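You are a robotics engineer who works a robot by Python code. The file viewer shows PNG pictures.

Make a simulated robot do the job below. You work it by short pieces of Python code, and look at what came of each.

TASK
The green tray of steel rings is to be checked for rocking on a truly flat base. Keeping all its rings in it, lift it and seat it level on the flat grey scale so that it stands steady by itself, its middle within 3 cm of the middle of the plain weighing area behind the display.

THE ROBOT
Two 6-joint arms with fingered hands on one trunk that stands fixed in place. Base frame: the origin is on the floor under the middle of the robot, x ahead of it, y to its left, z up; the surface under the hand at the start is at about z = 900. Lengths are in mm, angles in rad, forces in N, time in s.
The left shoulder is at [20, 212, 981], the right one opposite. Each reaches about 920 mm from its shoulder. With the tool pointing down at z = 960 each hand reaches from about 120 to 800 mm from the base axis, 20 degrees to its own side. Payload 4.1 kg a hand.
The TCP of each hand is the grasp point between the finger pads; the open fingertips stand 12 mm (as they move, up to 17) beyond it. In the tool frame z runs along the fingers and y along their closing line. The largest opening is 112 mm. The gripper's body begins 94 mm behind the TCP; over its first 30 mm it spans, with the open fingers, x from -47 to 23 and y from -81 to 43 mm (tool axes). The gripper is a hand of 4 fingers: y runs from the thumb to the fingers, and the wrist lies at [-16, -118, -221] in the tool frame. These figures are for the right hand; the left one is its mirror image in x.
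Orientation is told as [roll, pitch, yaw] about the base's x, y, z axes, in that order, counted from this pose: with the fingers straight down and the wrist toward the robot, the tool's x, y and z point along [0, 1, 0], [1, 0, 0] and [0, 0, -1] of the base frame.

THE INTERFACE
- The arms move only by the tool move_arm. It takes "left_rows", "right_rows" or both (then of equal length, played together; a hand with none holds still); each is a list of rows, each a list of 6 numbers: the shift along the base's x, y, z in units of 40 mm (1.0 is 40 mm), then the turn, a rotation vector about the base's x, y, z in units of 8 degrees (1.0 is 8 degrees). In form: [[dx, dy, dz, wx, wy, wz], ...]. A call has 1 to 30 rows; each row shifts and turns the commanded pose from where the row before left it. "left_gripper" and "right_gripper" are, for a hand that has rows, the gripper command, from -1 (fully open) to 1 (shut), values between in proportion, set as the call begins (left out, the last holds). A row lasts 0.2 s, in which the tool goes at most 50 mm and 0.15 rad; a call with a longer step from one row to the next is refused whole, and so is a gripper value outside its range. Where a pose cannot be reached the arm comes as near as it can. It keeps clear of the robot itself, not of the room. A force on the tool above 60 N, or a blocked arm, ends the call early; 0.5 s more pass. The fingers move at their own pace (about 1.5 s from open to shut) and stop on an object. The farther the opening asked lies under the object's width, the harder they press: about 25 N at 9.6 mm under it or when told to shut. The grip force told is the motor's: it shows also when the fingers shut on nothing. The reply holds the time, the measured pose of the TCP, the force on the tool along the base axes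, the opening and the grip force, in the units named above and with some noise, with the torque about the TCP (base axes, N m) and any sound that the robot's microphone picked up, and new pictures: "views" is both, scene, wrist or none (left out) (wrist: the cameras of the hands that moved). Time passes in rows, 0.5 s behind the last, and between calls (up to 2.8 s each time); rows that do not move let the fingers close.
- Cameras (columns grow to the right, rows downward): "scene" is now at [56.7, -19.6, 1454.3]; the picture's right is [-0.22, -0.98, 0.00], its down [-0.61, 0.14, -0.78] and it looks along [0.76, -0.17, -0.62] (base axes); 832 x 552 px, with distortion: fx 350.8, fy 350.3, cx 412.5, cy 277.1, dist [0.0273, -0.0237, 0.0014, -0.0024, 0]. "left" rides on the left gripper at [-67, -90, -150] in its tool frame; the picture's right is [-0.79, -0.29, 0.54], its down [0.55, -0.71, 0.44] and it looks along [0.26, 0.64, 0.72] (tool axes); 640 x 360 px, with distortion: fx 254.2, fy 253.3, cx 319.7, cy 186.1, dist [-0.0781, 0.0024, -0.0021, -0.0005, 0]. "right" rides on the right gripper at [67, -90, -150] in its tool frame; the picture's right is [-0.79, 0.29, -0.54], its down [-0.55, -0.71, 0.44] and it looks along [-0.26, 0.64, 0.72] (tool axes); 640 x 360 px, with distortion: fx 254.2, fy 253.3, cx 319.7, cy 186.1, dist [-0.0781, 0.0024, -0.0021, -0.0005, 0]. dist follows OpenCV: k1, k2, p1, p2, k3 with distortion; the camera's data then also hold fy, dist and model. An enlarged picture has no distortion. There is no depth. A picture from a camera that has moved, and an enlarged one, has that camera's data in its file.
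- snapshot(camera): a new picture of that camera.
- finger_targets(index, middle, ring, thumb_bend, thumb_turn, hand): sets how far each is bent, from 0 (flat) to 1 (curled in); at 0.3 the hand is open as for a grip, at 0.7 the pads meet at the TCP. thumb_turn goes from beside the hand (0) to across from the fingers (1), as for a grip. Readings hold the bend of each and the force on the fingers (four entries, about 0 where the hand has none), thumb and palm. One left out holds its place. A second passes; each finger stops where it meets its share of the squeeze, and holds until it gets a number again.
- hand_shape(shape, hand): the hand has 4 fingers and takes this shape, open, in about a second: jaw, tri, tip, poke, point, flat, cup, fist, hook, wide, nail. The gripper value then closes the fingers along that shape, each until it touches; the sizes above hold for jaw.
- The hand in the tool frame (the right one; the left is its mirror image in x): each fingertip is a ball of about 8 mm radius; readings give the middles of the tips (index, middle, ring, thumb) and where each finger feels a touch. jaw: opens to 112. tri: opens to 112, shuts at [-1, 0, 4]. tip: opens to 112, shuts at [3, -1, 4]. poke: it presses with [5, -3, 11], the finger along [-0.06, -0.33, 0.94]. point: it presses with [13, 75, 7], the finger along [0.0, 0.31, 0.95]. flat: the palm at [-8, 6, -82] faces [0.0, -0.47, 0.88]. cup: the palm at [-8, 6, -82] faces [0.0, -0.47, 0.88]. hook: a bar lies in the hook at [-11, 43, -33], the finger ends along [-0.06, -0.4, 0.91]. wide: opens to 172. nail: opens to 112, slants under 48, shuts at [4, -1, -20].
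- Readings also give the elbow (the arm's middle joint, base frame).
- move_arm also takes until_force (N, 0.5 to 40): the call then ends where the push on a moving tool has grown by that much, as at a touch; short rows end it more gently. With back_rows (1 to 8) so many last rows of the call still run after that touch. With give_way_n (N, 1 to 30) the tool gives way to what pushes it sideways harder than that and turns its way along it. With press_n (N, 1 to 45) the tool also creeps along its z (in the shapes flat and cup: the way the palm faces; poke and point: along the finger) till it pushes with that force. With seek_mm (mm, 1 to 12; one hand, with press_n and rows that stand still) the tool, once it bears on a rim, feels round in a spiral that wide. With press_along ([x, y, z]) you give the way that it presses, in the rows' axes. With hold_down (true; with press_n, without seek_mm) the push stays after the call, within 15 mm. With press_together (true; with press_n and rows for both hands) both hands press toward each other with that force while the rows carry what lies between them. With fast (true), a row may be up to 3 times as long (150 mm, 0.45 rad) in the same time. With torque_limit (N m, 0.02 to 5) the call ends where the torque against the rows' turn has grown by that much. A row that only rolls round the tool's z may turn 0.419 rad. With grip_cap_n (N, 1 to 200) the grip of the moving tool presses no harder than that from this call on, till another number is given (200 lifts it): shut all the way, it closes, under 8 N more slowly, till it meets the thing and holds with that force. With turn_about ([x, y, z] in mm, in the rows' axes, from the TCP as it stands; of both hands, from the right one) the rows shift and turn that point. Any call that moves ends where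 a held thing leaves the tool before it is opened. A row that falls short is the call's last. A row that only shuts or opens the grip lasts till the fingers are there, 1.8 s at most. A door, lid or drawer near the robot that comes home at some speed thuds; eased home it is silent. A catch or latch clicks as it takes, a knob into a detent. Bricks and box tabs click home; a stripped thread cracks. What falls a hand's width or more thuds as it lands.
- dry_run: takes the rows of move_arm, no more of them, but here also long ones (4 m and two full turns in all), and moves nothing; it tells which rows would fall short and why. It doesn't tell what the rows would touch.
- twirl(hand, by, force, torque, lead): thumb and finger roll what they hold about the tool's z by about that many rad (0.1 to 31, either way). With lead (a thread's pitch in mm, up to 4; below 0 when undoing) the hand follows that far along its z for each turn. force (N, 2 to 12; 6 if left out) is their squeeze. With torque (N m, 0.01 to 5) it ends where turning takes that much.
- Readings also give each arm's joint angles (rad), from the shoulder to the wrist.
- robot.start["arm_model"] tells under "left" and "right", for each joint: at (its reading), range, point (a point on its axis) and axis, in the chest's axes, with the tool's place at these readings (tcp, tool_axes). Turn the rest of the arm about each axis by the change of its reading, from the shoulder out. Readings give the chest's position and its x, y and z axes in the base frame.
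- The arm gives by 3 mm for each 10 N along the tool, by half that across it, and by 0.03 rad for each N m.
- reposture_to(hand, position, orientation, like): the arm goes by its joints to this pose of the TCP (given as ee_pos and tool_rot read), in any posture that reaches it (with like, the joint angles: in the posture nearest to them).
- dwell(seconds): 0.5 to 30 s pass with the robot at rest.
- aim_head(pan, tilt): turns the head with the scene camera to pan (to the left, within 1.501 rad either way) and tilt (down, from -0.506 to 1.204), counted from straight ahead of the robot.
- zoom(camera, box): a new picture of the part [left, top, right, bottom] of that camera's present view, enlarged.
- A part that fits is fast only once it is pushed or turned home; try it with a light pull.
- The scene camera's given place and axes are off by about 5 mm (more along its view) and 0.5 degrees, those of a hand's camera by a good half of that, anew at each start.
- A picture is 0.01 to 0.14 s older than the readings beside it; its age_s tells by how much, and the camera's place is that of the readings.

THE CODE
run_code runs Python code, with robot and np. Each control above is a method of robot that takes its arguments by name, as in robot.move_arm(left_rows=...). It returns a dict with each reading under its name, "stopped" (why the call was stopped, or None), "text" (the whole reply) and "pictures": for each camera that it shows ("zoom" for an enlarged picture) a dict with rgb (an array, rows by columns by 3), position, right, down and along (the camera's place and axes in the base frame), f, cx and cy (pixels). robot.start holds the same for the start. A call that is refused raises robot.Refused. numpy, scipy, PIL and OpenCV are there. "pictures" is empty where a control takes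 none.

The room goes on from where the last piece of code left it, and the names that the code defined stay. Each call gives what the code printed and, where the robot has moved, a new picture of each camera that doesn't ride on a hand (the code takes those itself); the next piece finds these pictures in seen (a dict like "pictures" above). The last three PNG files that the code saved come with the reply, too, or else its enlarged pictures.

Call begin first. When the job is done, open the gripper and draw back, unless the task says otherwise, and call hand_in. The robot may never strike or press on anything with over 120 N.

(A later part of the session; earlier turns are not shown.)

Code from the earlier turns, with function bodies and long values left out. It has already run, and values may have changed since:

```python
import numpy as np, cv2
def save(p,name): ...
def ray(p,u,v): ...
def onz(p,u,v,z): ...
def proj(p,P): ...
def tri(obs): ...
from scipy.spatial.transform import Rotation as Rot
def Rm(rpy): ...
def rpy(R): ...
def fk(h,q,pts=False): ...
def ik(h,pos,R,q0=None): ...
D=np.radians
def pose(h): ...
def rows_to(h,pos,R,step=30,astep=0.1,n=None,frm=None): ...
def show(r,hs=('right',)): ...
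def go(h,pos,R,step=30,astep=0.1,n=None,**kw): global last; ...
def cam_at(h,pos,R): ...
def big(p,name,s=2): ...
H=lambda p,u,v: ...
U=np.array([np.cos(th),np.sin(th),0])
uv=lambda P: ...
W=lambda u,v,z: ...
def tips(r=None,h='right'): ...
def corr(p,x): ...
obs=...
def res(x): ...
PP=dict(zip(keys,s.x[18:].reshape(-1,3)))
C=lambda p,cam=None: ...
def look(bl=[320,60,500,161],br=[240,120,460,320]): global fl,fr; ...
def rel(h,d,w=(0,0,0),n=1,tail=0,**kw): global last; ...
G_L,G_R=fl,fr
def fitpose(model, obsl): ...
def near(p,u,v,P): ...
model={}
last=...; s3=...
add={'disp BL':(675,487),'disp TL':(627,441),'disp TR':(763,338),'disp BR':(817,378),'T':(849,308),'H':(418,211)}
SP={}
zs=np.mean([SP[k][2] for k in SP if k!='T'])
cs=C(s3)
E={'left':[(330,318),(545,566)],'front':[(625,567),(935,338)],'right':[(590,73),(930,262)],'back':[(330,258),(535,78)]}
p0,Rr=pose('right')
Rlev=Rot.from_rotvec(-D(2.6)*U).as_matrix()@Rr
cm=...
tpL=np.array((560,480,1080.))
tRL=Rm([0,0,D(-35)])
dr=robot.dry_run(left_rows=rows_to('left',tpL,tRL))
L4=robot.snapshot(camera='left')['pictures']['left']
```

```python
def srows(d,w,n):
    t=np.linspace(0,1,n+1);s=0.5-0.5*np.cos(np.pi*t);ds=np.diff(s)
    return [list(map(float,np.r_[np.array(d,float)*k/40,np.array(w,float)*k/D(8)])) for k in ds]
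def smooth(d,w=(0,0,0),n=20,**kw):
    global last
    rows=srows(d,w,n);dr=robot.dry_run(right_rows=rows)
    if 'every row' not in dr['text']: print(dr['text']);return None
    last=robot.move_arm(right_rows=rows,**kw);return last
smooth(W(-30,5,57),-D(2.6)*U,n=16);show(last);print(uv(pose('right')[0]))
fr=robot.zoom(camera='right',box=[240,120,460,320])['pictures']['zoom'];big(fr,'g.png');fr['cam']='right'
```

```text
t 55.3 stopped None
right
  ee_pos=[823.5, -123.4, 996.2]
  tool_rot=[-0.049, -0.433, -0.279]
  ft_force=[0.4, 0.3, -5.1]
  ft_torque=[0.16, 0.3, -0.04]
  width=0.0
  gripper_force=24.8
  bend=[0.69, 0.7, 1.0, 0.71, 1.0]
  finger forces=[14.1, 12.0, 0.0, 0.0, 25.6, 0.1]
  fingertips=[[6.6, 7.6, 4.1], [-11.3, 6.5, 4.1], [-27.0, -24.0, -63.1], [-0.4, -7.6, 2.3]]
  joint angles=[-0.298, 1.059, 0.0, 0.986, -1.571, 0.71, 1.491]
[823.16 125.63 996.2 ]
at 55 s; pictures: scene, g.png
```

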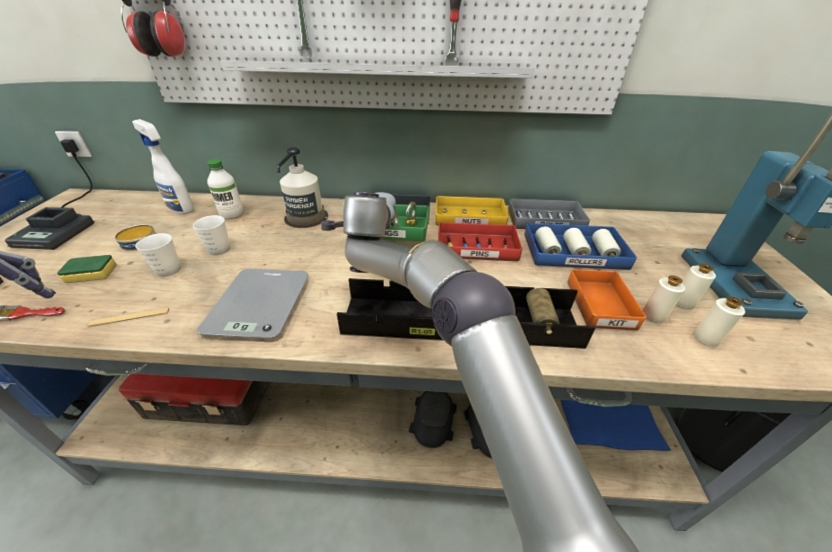

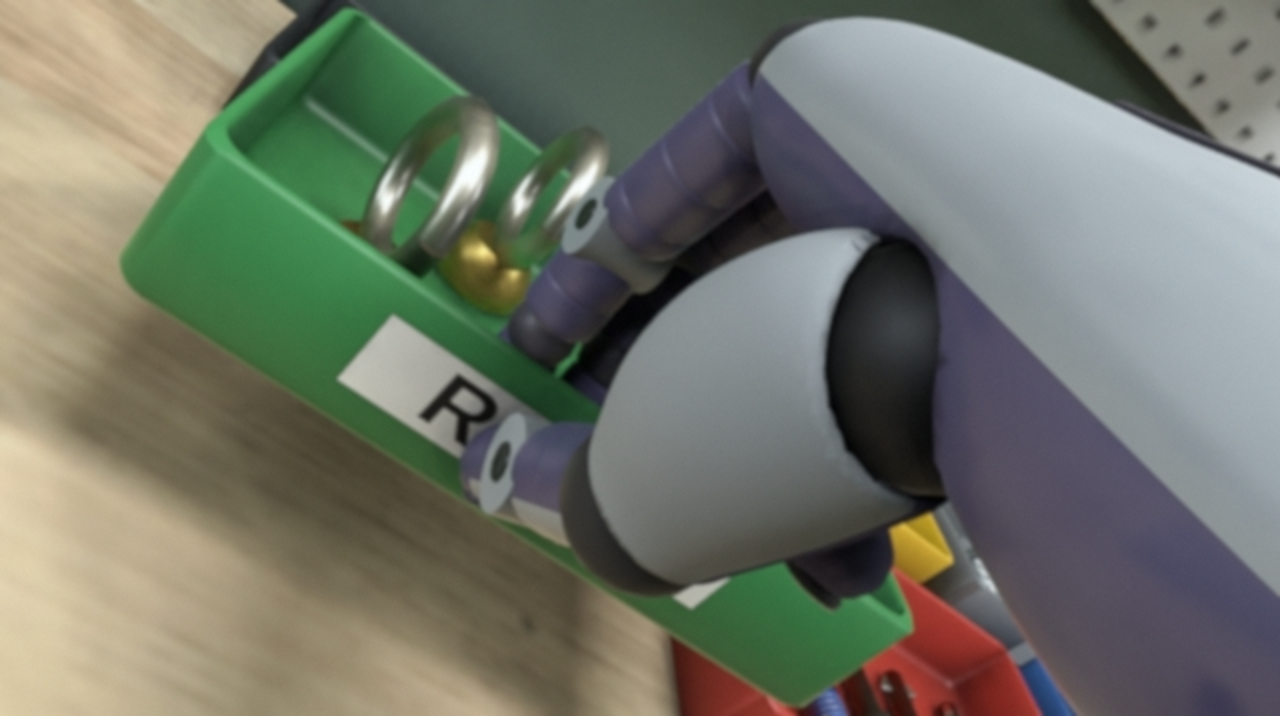

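```python
p0=uv(pose('right')[0])
d=W(*(np.array([581,392,985])-p0))
r=smooth(d,[0,0,D(2.6)],n=30);show(last);print(uv(pose('right')[0]))
last=robot.dwell(seconds=1)
look(bl=[310,10,510,150])
sz=robot.zoom(camera='scene',box=[165,215,355,341])['pictures']['zoom'];sz['cam']='scene';save(sz,'s.png')
```

```text
t 61.7 stopped None
right
  ee_pos=[670.8, 204.5, 985.0]
  tool_rot=[-0.052, -0.433, -0.234]
  ft_force=[-0.8, 0.2, -5.1]
  ft_torque=[0.16, 0.23, 0.04]
  width=0.0
  gripper_force=24.9
  bend=[0.69, 0.7, 1.0, 0.7, 1.0]
  finger forces=[14.3, 12.2, 0.0, 0.0, 25.8, 0.0]
  fingertips=[[6.6, 7.6, 4.1], [-11.3, 6.5, 4.1], [-27.0, -24.0, -63.1], [-0.4, -7.6, 2.3]]
  joint angles=[-0.834, 1.354, 0.0, 0.737, -1.379, 1.136, 1.578]
[580.33 393.72 985.  ]
at 63 s; pictures: scene, f.png, g.png, s.png
```

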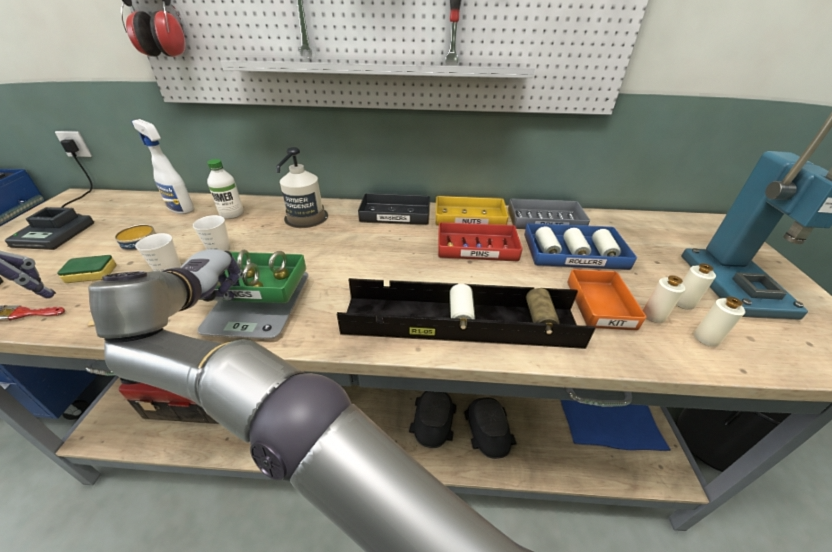

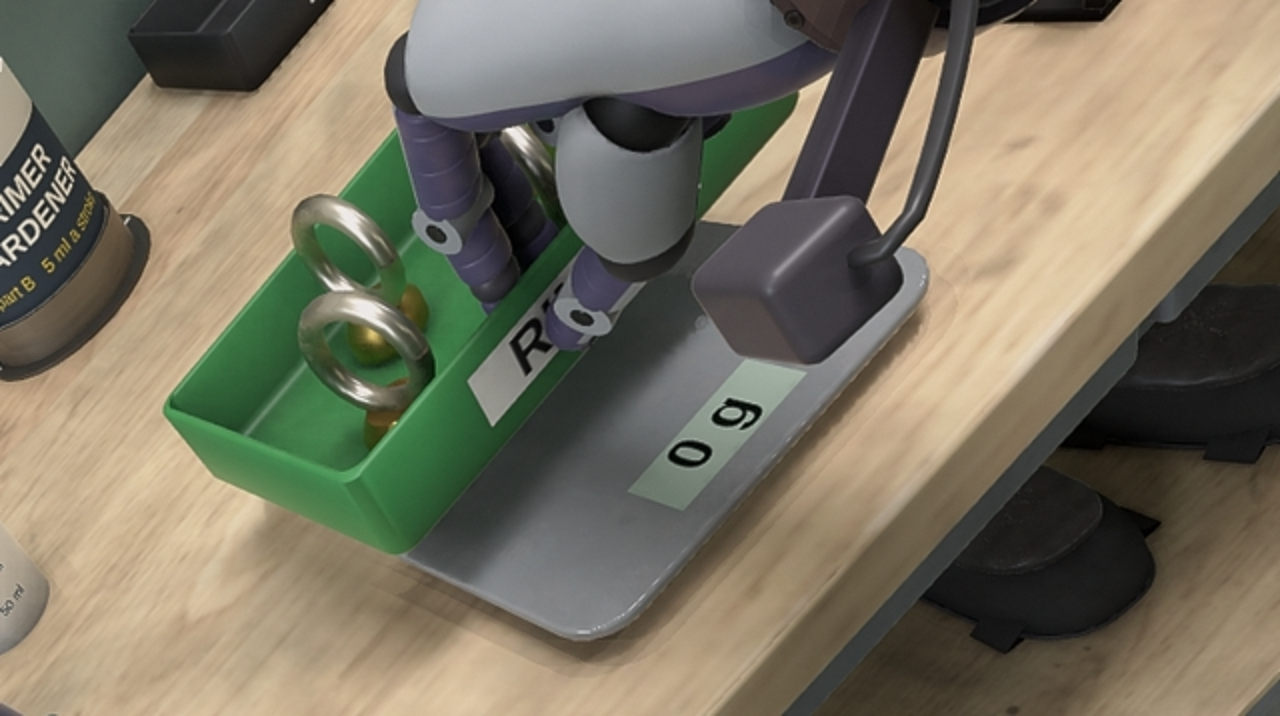

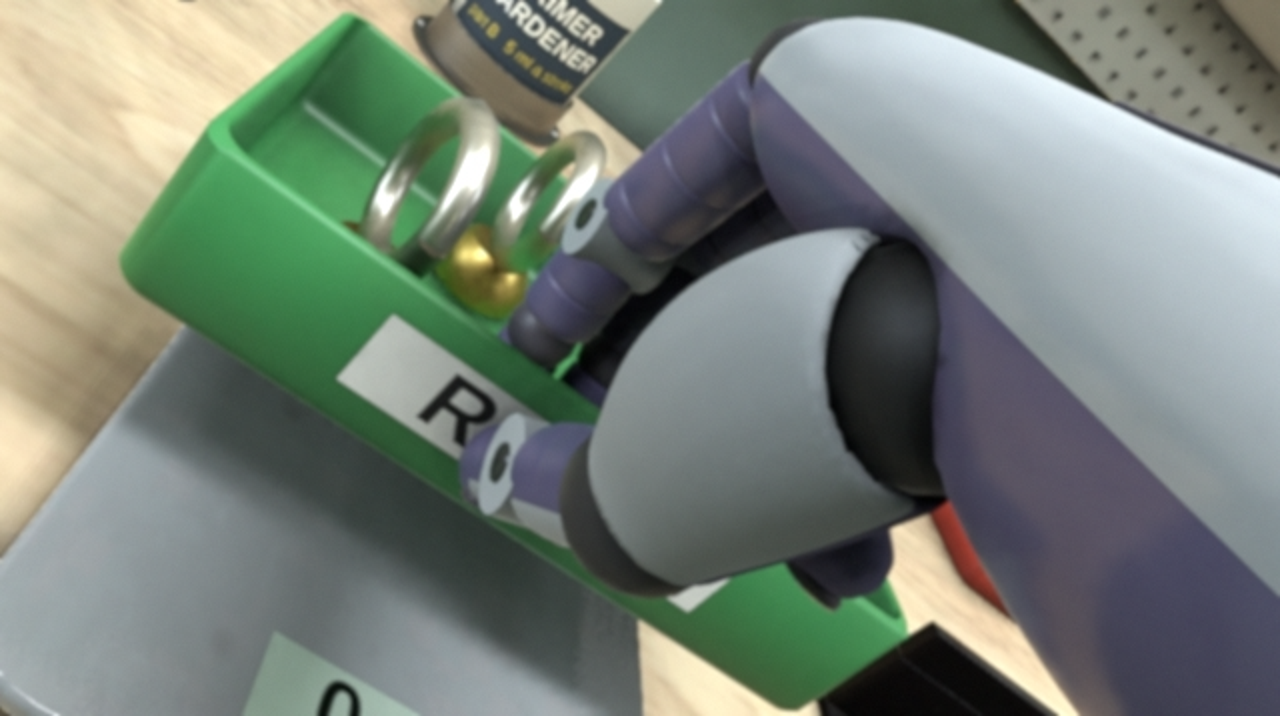

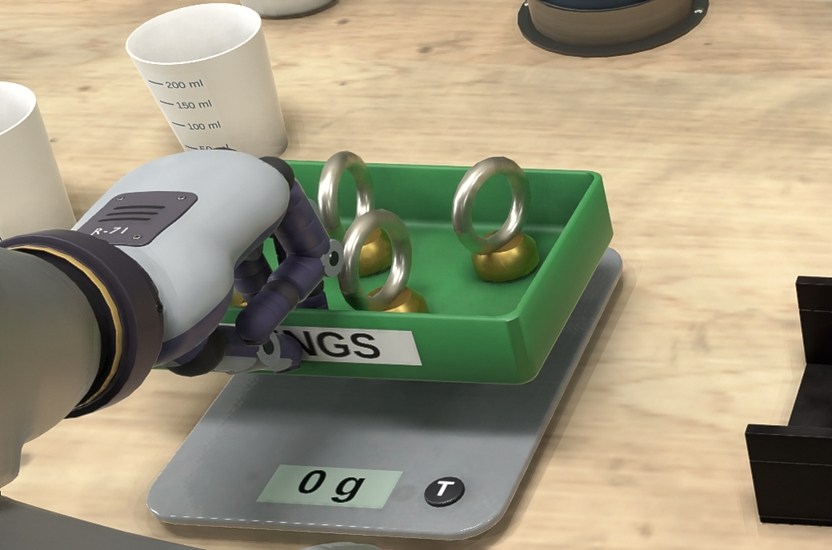

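```python
shift=W(-1.2,0,0)
for k in ('FR top','BR top','FR bot','label TR','label BR'): model['S'+k]=near(*(lambda o:(C(o[0]),o[1],o[2]))(obs[k][0]),PP[k])+shift
model['RBL top']=near(*H(C(G_R),358,-6),PP['BL top'])
model['LFL bot']=PP['FL bot']+shift
ob=[('L'+k,)+H(C(fl),*q) for k,q in {'FL top':(354,483),'BL top':(165,409),'label TL':(467,383),'label BL':(494,427),'FL bot':(398,553)}.items()]
ob+=[('R'+k,)+H(C(fr),*q) for k,q in {'FL top':(215,131),'FL bot':(121,260),'label TL':(393,314),'label BL':(335,379),'FR top':(907,633),'FR bot':(790,710)}.items()]
ob+=[('S'+k,C(sz))+q for k,q in {'FR top':(515,319),'BR top':(599,172),'FR bot':(529,382),'label TR':(412,331),'label BR':(422,366)}.items()]
for sel in ('LRS','LR','LS','R'):
    t,w,e=fitpose(model,[o for o in ob if o[0][0] in sel])
    Rr=Rot.from_rotvec(D(W(*w))).as_matrix();c0=W(853,121,922)
    print(sel,t,w,e,'bottom centre',uv(c0+Rr@(W(919.5,109.2,900)-c0)+W(*t)))
show(last)
```

```text
LRS [-274.43  273.31   60.35] [-0.9   2.07  0.44] 1.0907026527928656 bottom centre [644.32 382.66 958.14]
LR [-272.65  272.09   57.82] [-0.24  2.44 -0.02] 0.5274774977034291 bottom centre [645.85 381.16 955.05]
LS [-275.38  273.     62.44] [-1.89  2.71 -0.16] 0.6243928642627035 bottom centre [642.98 381.24 959.73]
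R [-272.71  272.63   57.55] [-0.42  3.36 -0.05] 0.18617272433944876 bottom centre [645.38 381.59 953.77]
t 62.7 stopped None
right
  ee_pos=[670.9, 204.2, 985.3]
  tool_rot=[-0.051, -0.433, -0.234]
  ft_force=[0.1, -0.5, -4.3]
  ft_torque=[0.13, 0.33, -0.01]
  width=0.0
  gripper_force=25.0
  bend=[0.69, 0.7, 1.0, 0.7, 1.0]
  finger forces=[14.3, 12.2, 0.1, 0.0, 25.8, 0.0]
  fingertips=[[6.6, 7.6, 4.1], [-11.3, 6.5, 4.1], [-27.0, -24.0, -63.1], [-0.4, -7.6, 2.3]]
  joint angles=[-0.834, 1.353, 0.0, 0.74, -1.379, 1.134, 1.578]
at 63 s; pictures: none, as the robot has not moved
```

```python
smooth(W(2,-4,-26),D(W(0.5,-2.2,1.0)),n=12)
last=robot.dwell(seconds=1);show(last);print(uv(pose('right')[0]))
rel('right',(0,0,-16),n=16,until_force=2.5);show(last)
last=robot.dwell(seconds=1.5);show(last);print(uv(pose('right')[0]),[uv(t) for t in tips()])
look(bl=[310,10,510,150])
sz=robot.zoom(camera='scene',box=[165,215,355,341])['pictures']['zoom'];sz['cam']='scene';save(sz,'s.png')
```

```text
t 66.3 stopped None
right
  ee_pos=[672.9, 197.4, 958.7]
  tool_rot=[-0.041, -0.467, -0.22]
  ft_force=[0.2, 0.1, -5.2]
  ft_torque=[0.14, 0.27, -0.05]
  width=0.0
  gripper_force=24.9
  bend=[0.69, 0.7, 1.0, 0.7, 1.0]
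  finger forces=[14.5, 12.1, 0.0, 0.1, 25.9, 0.1]
  fingertips=[[6.6, 7.6, 4.1], [-11.3, 6.5, 4.1], [-27.0, -24.0, -63.1], [-0.4, -7.6, 2.3]]
  joint angles=[-0.803, 1.285, 0.0, 0.993, -1.531, 1.073, 1.801]
[584.43 387.55 958.7 ]
t 70.9 stopped stopped in row 16 (right hand): the force on the tool changed by as much as was asked; the commanded pose now lies on the row's line, as far along as the tool got
right
  ee_pos=[673.4, 199.9, 944.6]
  tool_rot=[-0.041, -0.469, -0.219]
  ft_force=[-0.8, 0.4, -2.7]
  ft_torque=[0.12, 0.22, 0.0]
  width=0.0
  gripper_force=25.1
  bend=[0.7, 0.7, 1.0, 0.7, 1.0]
  finger forces=[13.7, 11.7, 0.1, 0.1, 25.1, 0.1]
  fingertips=[[6.6, 7.6, 4.1], [-11.3, 6.5, 4.1], [-27.0, -24.0, -63.1], [-0.4, -7.6, 2.3]]
  joint angles=[-0.796, 1.3, 0.0, 1.012, -1.555, 1.068, 1.841]
t 72.4 stopped None
right
  ee_pos=[673.5, 199.8, 944.6]
  tool_rot=[-0.041, -0.469, -0.22]
  ft_force=[-0.2, 0.2, -1.9]
  ft_torque=[0.12, 0.24, 0.02]
  width=0.0
  gripper_force=24.9
  bend=[0.7, 0.7, 1.0, 0.7, 1.0]
  finger forces=[13.7, 11.8, 0.0, 0.1, 25.2, 0.0]
  fingertips=[[6.6, 7.6, 4.1], [-11.3, 6.5, 4.1], [-27.0, -24.0, -63.1], [-0.4, -7.6, 2.3]]
  joint angles=[-0.796, 1.3, 0.0, 1.012, -1.555, 1.068, 1.841]
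[584.3  390.02 944.6 ] [array([592.51, 397.13, 944.14]), array([592.63, 379.2 , 944.3 ]), array([536.01, 361.67, 990.98]), array([578.61, 389.07, 939.13])]
at 72 s; pictures: scene, f.png, g.png, s.png
```

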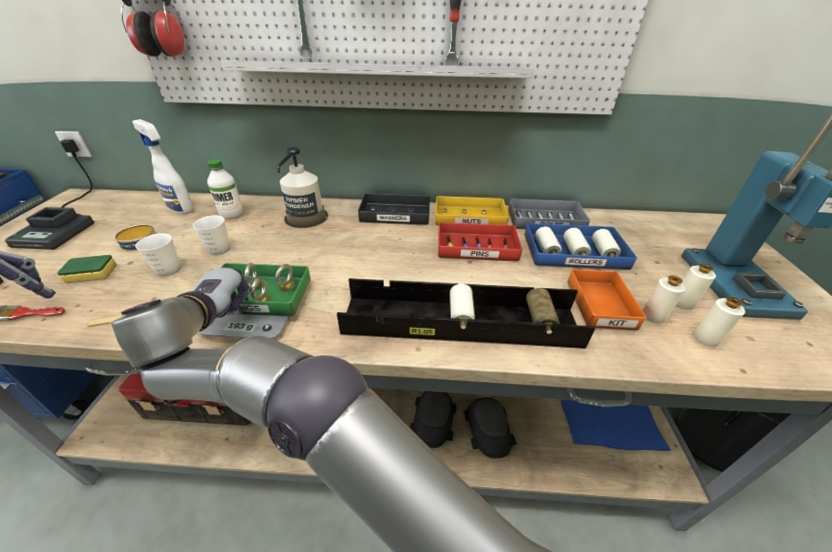

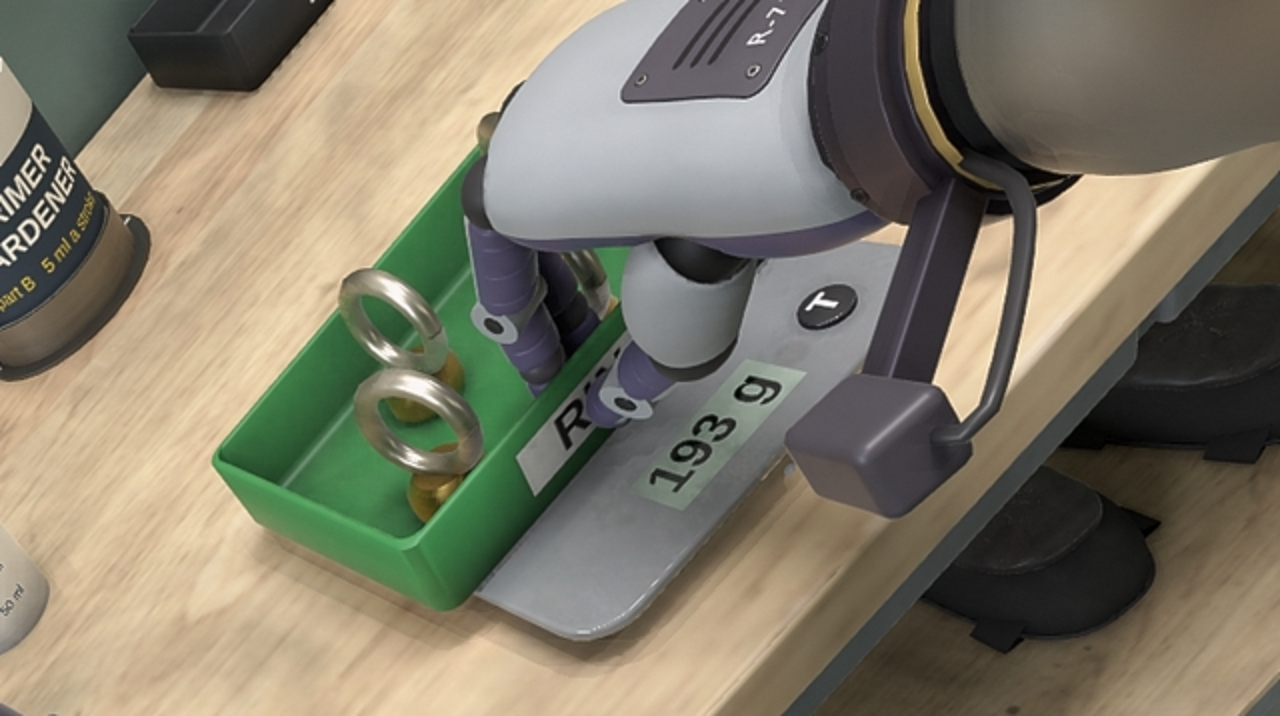

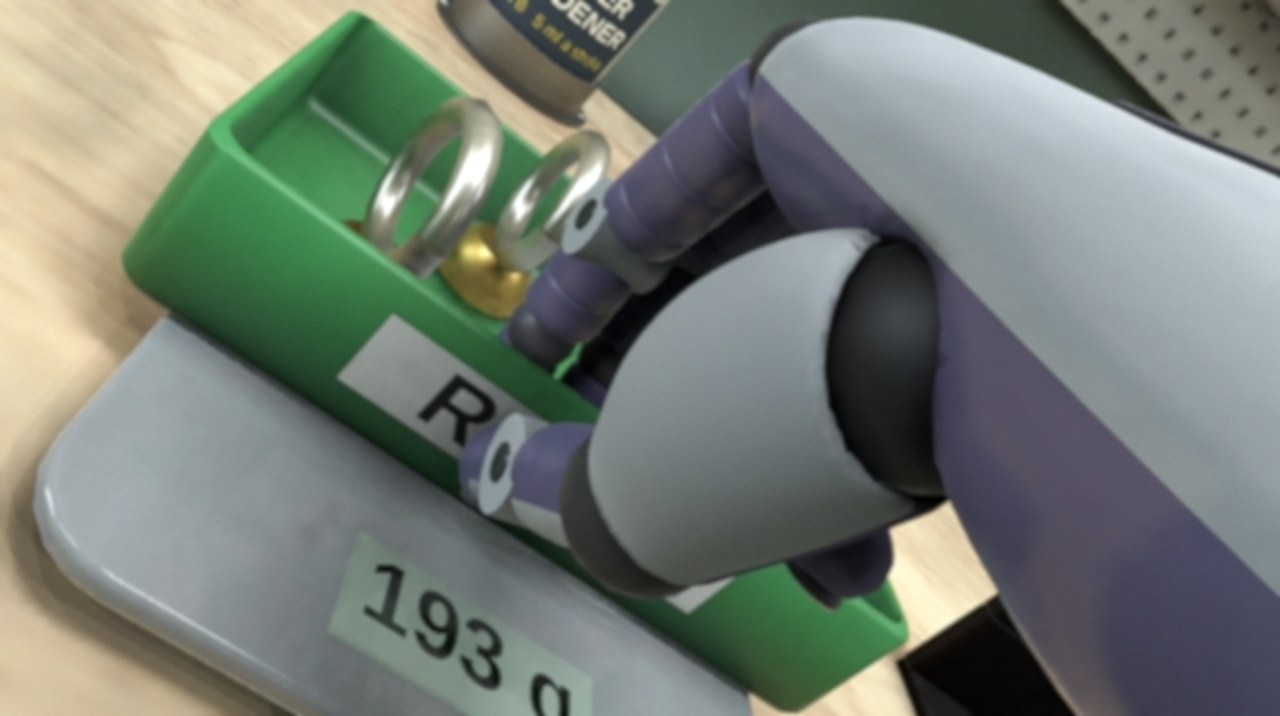

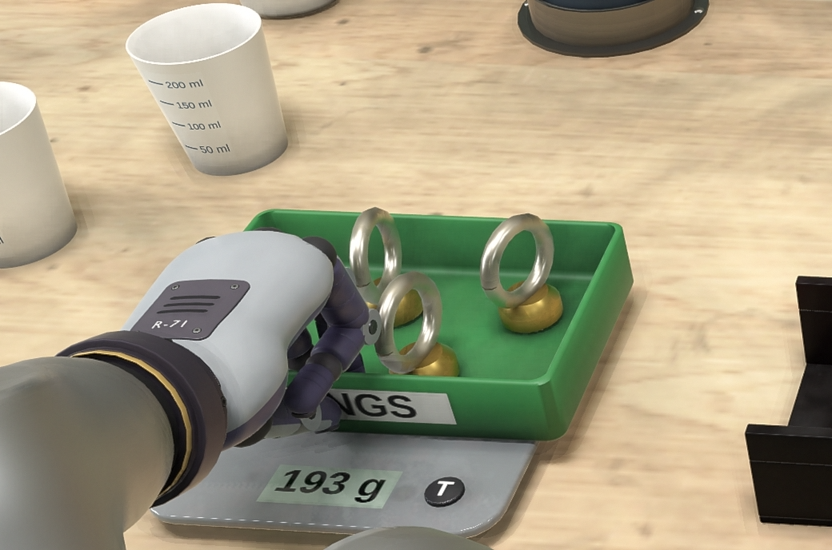

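```python
rel('right',(0,0,-0.8),D(W(0,0.8,0)),n=4,tail=3);show(last)
rel('right',(0,0,0),n=4,grip_cap_n=10);print(last['right_gripper_force'],last['right_ft_force'],last['right_ft_torque'])
rel('right',(0,0,0),n=4,grip_cap_n=4);print(last['right_gripper_force'],last['right_ft_force'],last['right_ft_torque'])
rel('right',(0,0,0),n=6,right_gripper=0.76)
last=robot.dwell(seconds=1.5);show(last);print(uv(pose('right')[0]),[uv(t) for t in tips()])
look(bl=[310,10,510,150])
sz=robot.zoom(camera='scene',box=[165,215,355,341])['pictures']['zoom'];sz['cam']='scene';save(sz,'s.png')
```

```text
t 73.8 stopped None
right
  ee_pos=[672.2, 199.3, 944.5]
  tool_rot=[-0.041, -0.463, -0.221]
  ft_force=[0.1, 0.2, -0.4]
  ft_torque=[0.09, 0.2, 0.03]
  width=0.0
  gripper_force=24.4
  bend=[0.69, 0.7, 1.0, 0.71, 1.0]
  finger forces=[14.2, 12.1, 0.0, 0.0, 24.4, 0.1]
  fingertips=[[6.6, 7.6, 4.1], [-11.3, 6.5, 4.1], [-27.0, -24.0, -63.1], [-0.4, -7.6, 2.3]]
  joint angles=[-0.798, 1.304, 0.0, 1.0, -1.545, 1.066, 1.829]
10.4 [0.4, -1.1, 0.8] [0.14, 0.11, -0.01]
3.8 [0.3, 0.0, 1.2] [0.07, 0.03, -0.02]
t 80.8 stopped None
right
  ee_pos=[671.5, 199.0, 945.5]
  tool_rot=[-0.039, -0.47, -0.221]
  ft_force=[-0.3, 1.0, -0.4]
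  ft_torque=[0.02, -0.01, -0.02]
  width=12.3
  gripper_force=0.0
  bend=[0.65, 0.65, 0.94, 0.66, 1.0]
  finger forces=[0.0, 0.0, 0.0, 0.1, 0.0, 0.0]
  fingertips=[[6.9, 14.3, 4.0], [-11.3, 15.2, 3.7], [-26.7, -22.1, -45.9], [-0.1, -16.1, 3.0]]
  joint angles=[-0.798, 1.302, 0.0, 1.004, -1.552, 1.07, 1.836]
[582.62 388.67 945.5 ] [array([596.73, 396.55, 948.17]), array([598.51, 378.46, 949.48]), array([543.77, 360.62, 977.31]), array([569.68, 387.42, 935.54])]
at 81 s; pictures: scene, f.png, g.png, s.png
```

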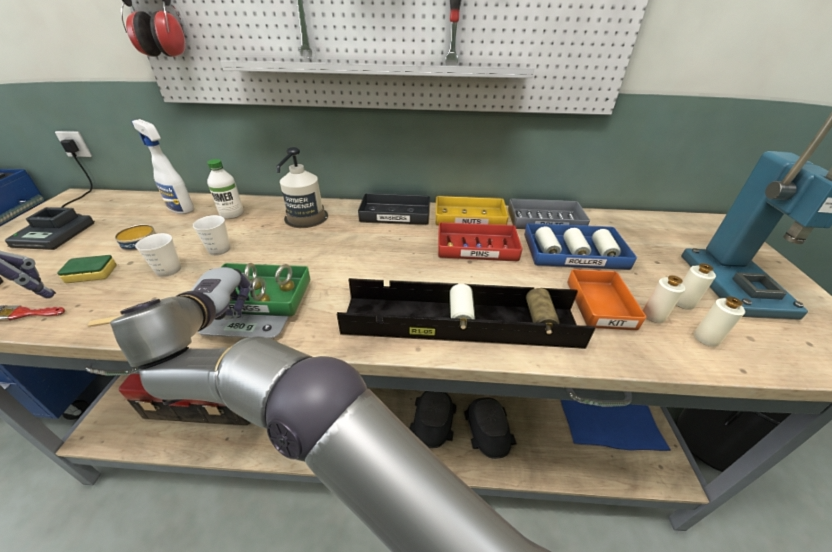

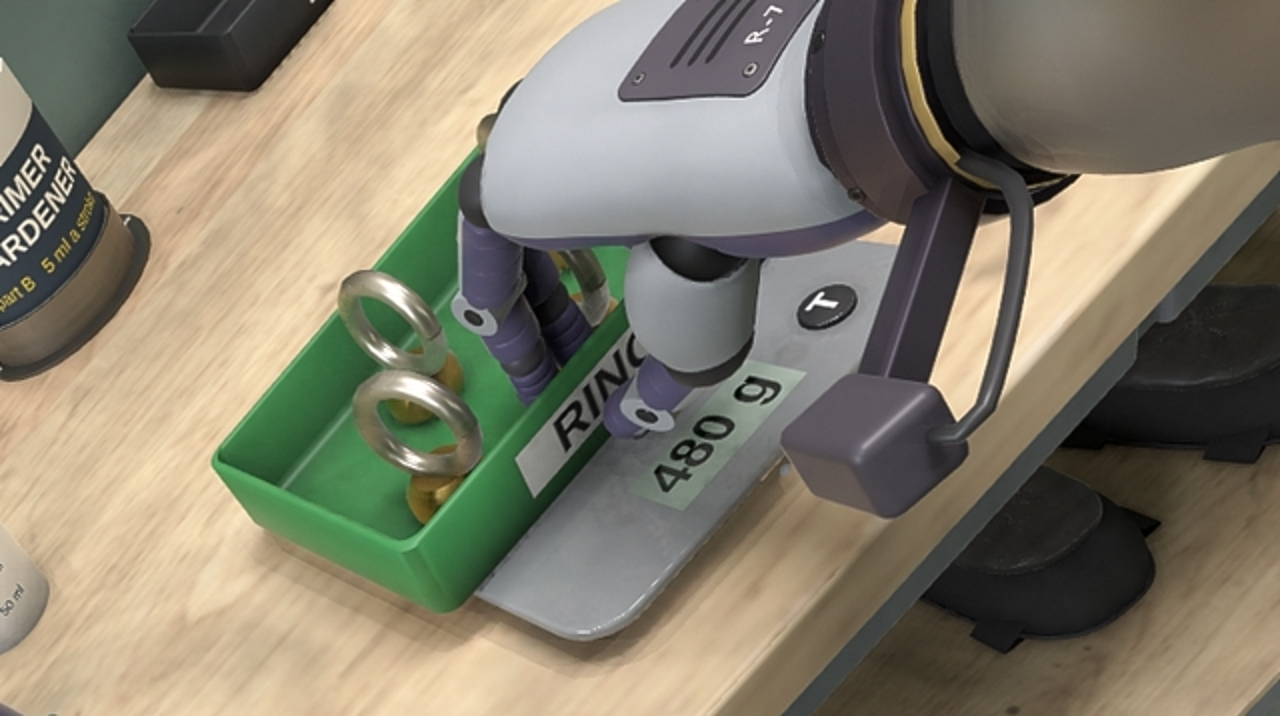

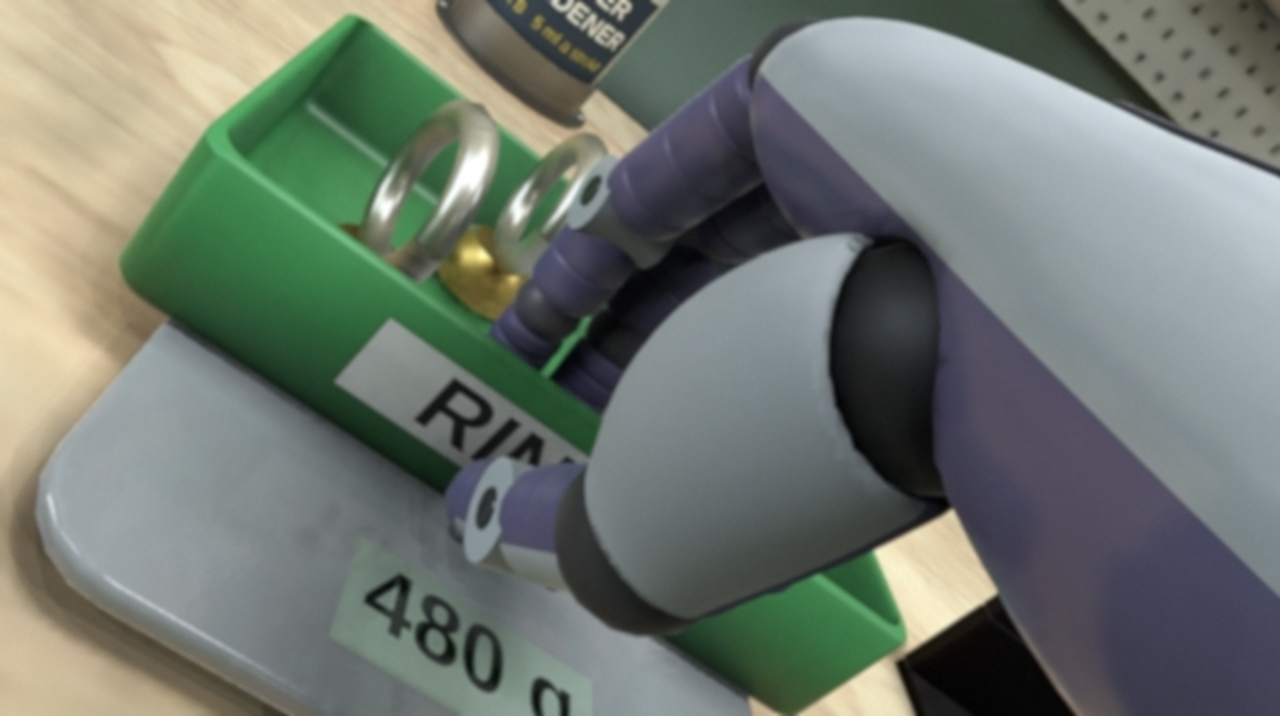

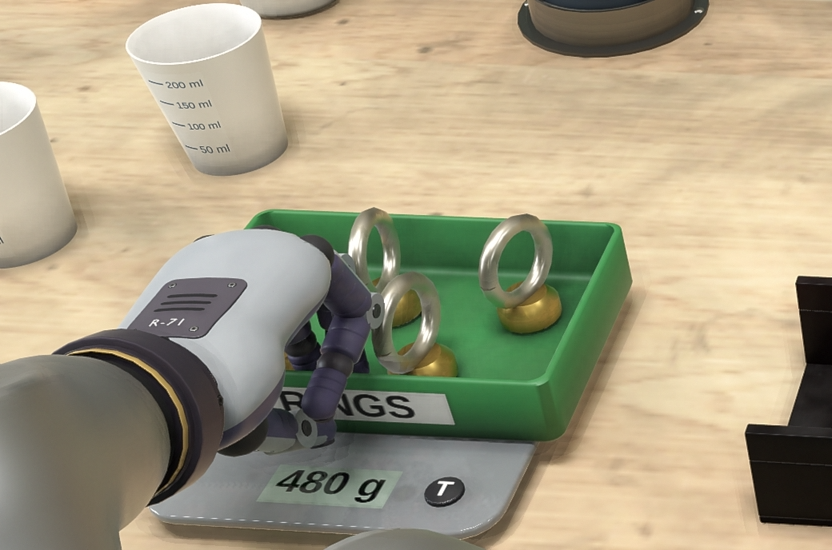

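```python
rows=[[0,0,4/40,0,0,0]]*14
print(robot.dry_run(right_rows=rows)['text'])
last=robot.move_arm(right_rows=rows,until_force=3);show(last);print([uv(t) for t in tips()])
if not last['stopped']:
    smooth(W(-50,-30,50),n=8);show(last)
look(bl=[310,10,510,150])
```

```text
every row is in reach
right fingertips at the last pose, as now bent (base frame): [[687.0, 202.0, 1002.0], [684.0, 185.0, 1003.0], [627.0, 183.0, 1032.0], [659.0, 201.0, 989.0]]
t 83.9 stopped None
right
  ee_pos=[672.4, 198.0, 999.6]
  tool_rot=[-0.039, -0.461, -0.221]
  ft_force=[0.2, -0.4, -0.2]
  ft_torque=[-0.01, 0.0, 0.03]
  width=12.3
  gripper_force=0.0
  bend=[0.65, 0.65, 0.94, 0.66, 1.0]
  finger forces=[0.1, 0.1, 0.1, 0.1, 0.0, 0.0]
  fingertips=[[6.9, 14.3, 4.0], [-11.3, 15.2, 3.7], [-26.7, -22.1, -45.9], [-0.1, -16.1, 3.0]]
  joint angles=[-0.827, 1.285, 0.0, 0.855, -1.438, 1.105, 1.646]
[array([ 597.9 ,  395.86, 1002.14]), array([ 599.7 ,  377.77, 1003.44]), array([ 545.22,  359.95, 1031.78]), array([570.75, 386.73, 989.76])]
t 86.0 stopped None
right
  ee_pos=[614.4, 184.8, 1050.1]
  tool_rot=[-0.039, -0.461, -0.221]
  ft_force=[-0.2, 0.6, 0.3]
  ft_torque=[-0.01, 0.01, 0.0]
  width=12.3
  gripper_force=0.1
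  bend=[0.65, 0.65, 0.94, 0.66, 1.0]
  finger forces=[0.1, 0.0, 0.0, 0.0, 0.1, 0.1]
  fingertips=[[6.9, 14.3, 4.0], [-11.3, 15.2, 3.7], [-26.7, -22.1, -45.9], [-0.1, -16.1, 3.0]]
  joint angles=[-0.899, 1.051, 0.0, 1.199, -1.452, 1.148, 1.777]
at 86 s; pictures: scene, f.png, g.png
```

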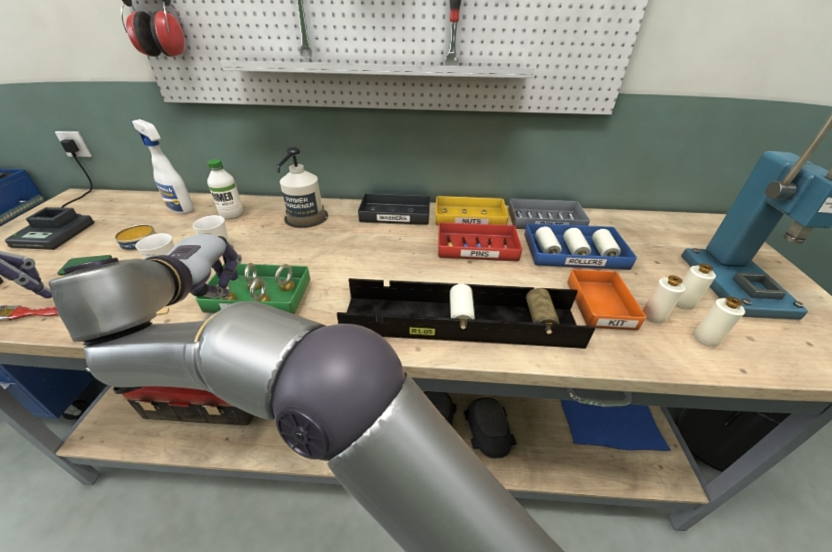

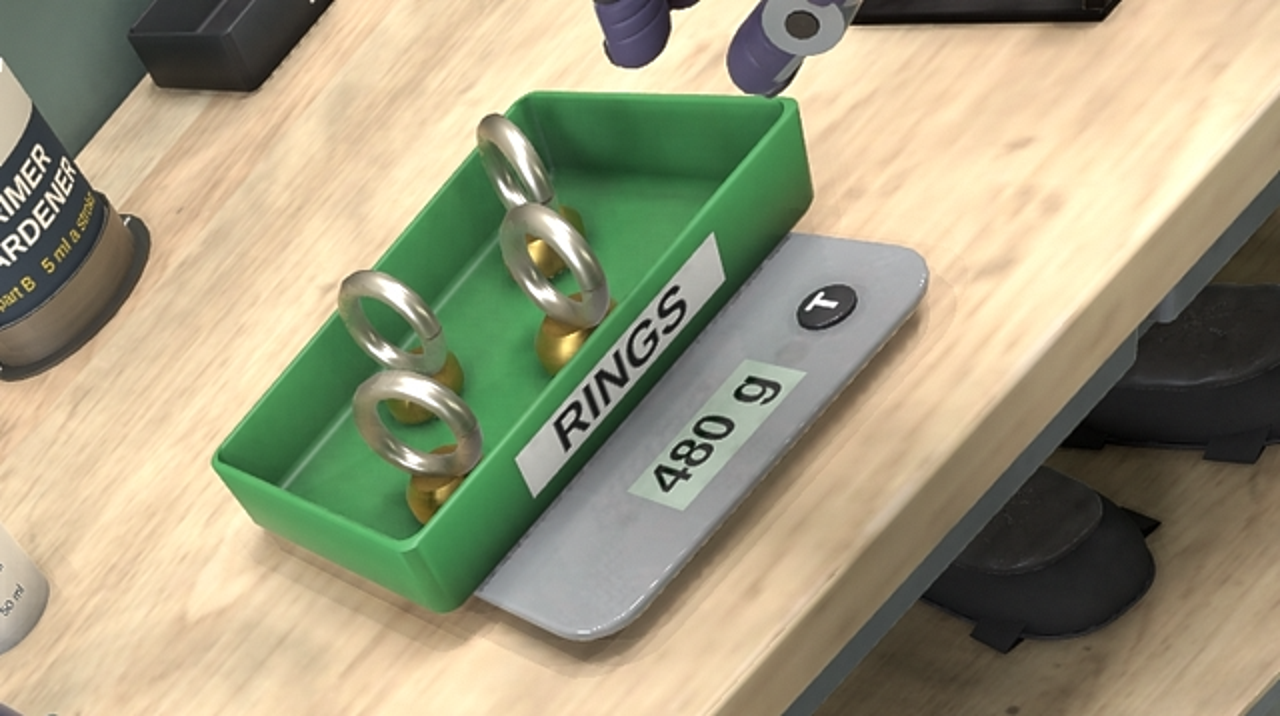

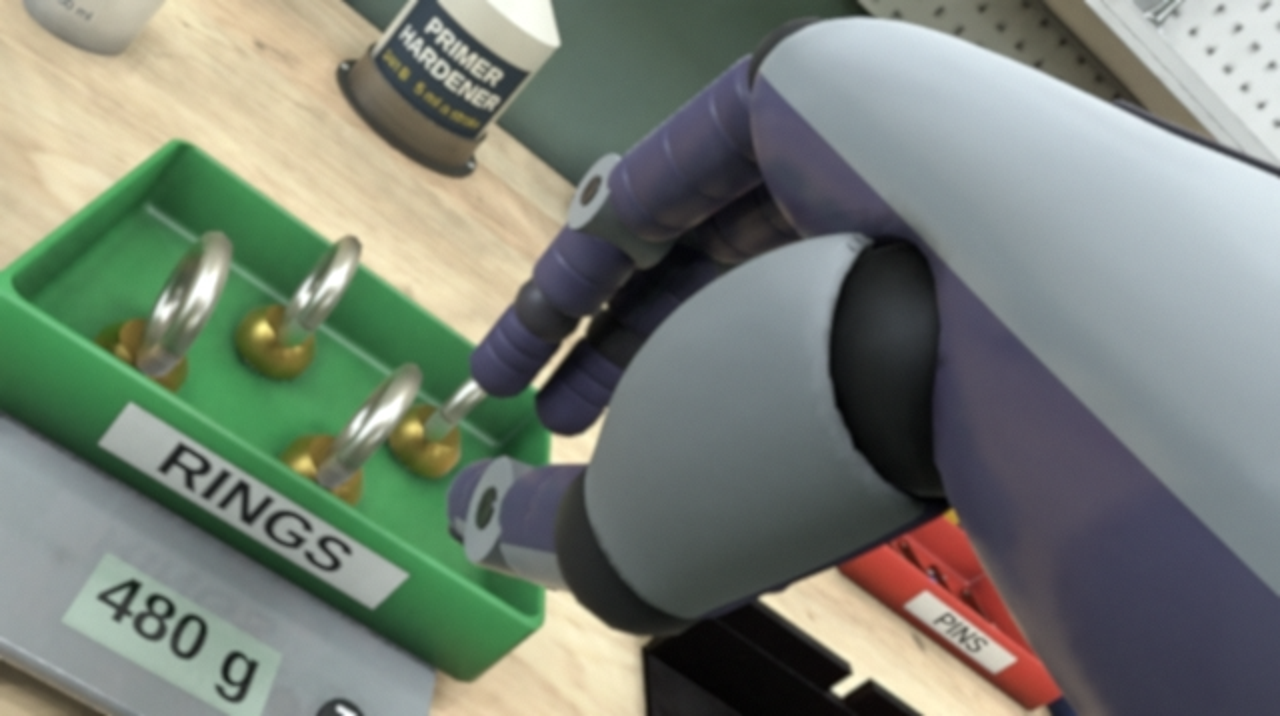

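```python
tp=np.array([560,-190,1130.]);tRr=Rm([0,D(-15),D(-10)])
dr=robot.dry_run(right_rows=rows_to('right',tp,tRr,step=35));print(dr['text'])
if 'every row' in dr['text']: go('right',tp,tRr,step=35,right_gripper=-1,grip_cap_n=200)
last=robot.hand_shape(shape='jaw',hand='right')
e1=robot.zoom(camera='left',box=[310,10,510,150])['pictures']['zoom']
last=robot.dwell(seconds=5);show(last)
e2=robot.zoom(camera='left',box=[310,10,510,150])['pictures']['zoom'];e2['cam']='left';big(e2,'f.png')
g=lambda p:cv2.cvtColor(p['rgb'][30:320,90:420],cv2.COLOR_RGB2GRAY).astype(np.float32)
print('shift px',cv2.phaseCorrelate(g(e1),g(e2)))
ce=C(e2)
cor=[onz(*H(ce,*q),zs+37) for q in [(409,546),(213,464),(528,93),(794,98)]]
print([uv(x).round(1) for x in cor],'centre',uv(np.mean(cor,0)))
print('display',[uv(onz(*H(ce,*q),zs)).round(1) for q in [(627,491),(684,510),(807,372),(747,360)]])
print('scale edges',[uv(onz(*H(ce,*q),zs)).round(1) for q in [(478,592),(560,630),(795,235),(890,245),(640,605),(915,300)]])
sz=robot.zoom(camera='scene',box=[165,215,355,341])['pictures']['zoom'];sz['cam']='scene';save(sz,'s.png')
```

```text
every row is in reach
right fingertips at the last pose, as now bent (base frame): [[577.0, -185.0, 1129.0], [574.0, -203.0, 1130.0], [524.0, -211.0, 1169.0], [547.0, -187.0, 1122.0]]
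t 94.6 stopped None
right
  ee_pos=[560.9, -189.2, 1129.1]
  tool_rot=[-0.003, -0.26, -0.172]
  ft_force=[-0.3, 0.7, -0.9]
  ft_torque=[-0.01, 0.01, 0.02]
  width=107.1
  gripper_force=0.0
  bend=[0.3, 0.3, 0.3, 0.33, 0.97]
  finger forces=[0.1, 0.0, 0.1, 0.1, 0.0, 0.0]
  fingertips=[[11.9, 63.4, 4.2], [-10.9, 62.9, 5.2], [-33.5, 63.5, 0.5], [-0.3, -64.4, 1.7]]
  joint angles=[-0.422, 0.192, 0.0, 1.908, -1.3, 0.71, 1.34]
shift px ((0.025917744257554887, -0.011855358529658133), 0.9923155931013602)
[array([581.1, 474.5, 959.3]), array([702. , 479.6, 959.3]), array([708.3, 283.5, 959.3]), array([587.5, 279.3, 959.3])] centre [644.69 379.22 959.3 ]
display [array([557.2, 408.1, 922.3]), array([533.2, 407.6, 922.3]), array([534.2, 348.1, 922.3]), array([556.9, 348.9, 922.3])]
scale edges [array([577.3, 463.4, 922.3]), array([537.6, 462.5, 922.3]), array([579.6, 297.2, 922.3]), array([544.5, 295.8, 922.3]), array([520.1, 443.3, 922.3]), array([521.6, 314.7, 922.3])]
at 95 s; pictures: scene, f.png, s.png
```

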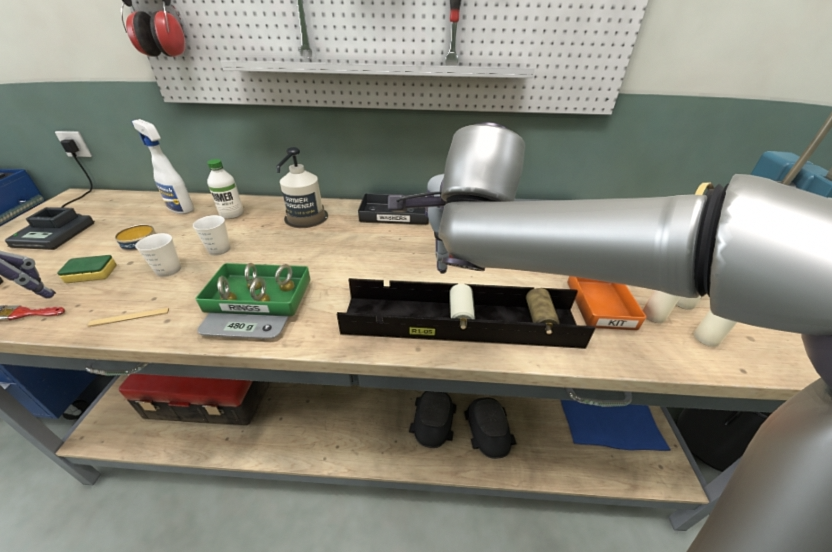

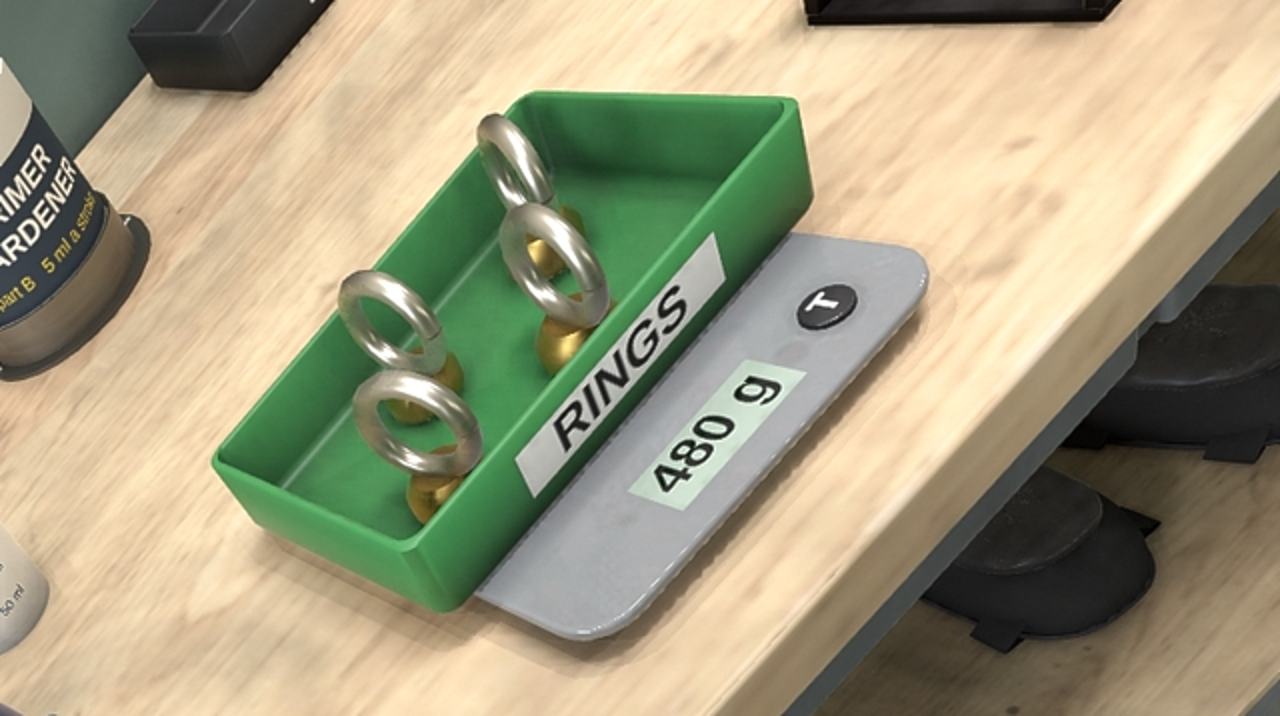

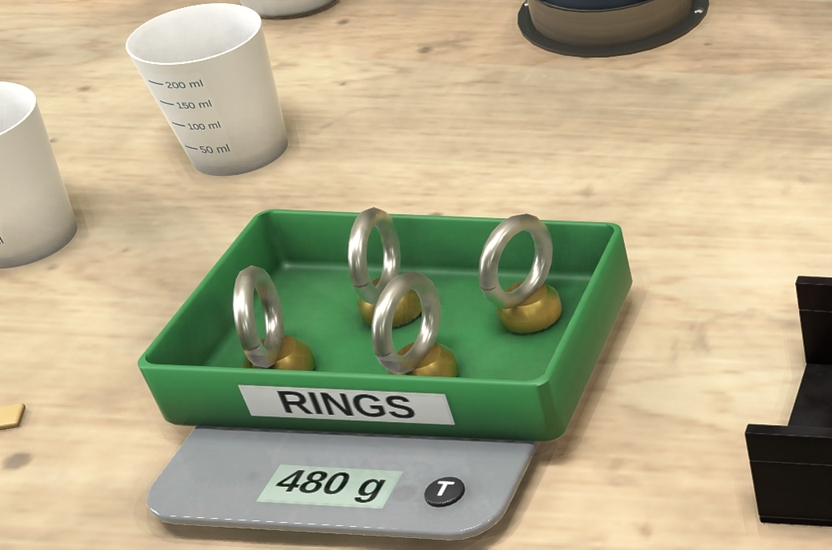

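Request:
hand_in()

```text
Handed in.
```

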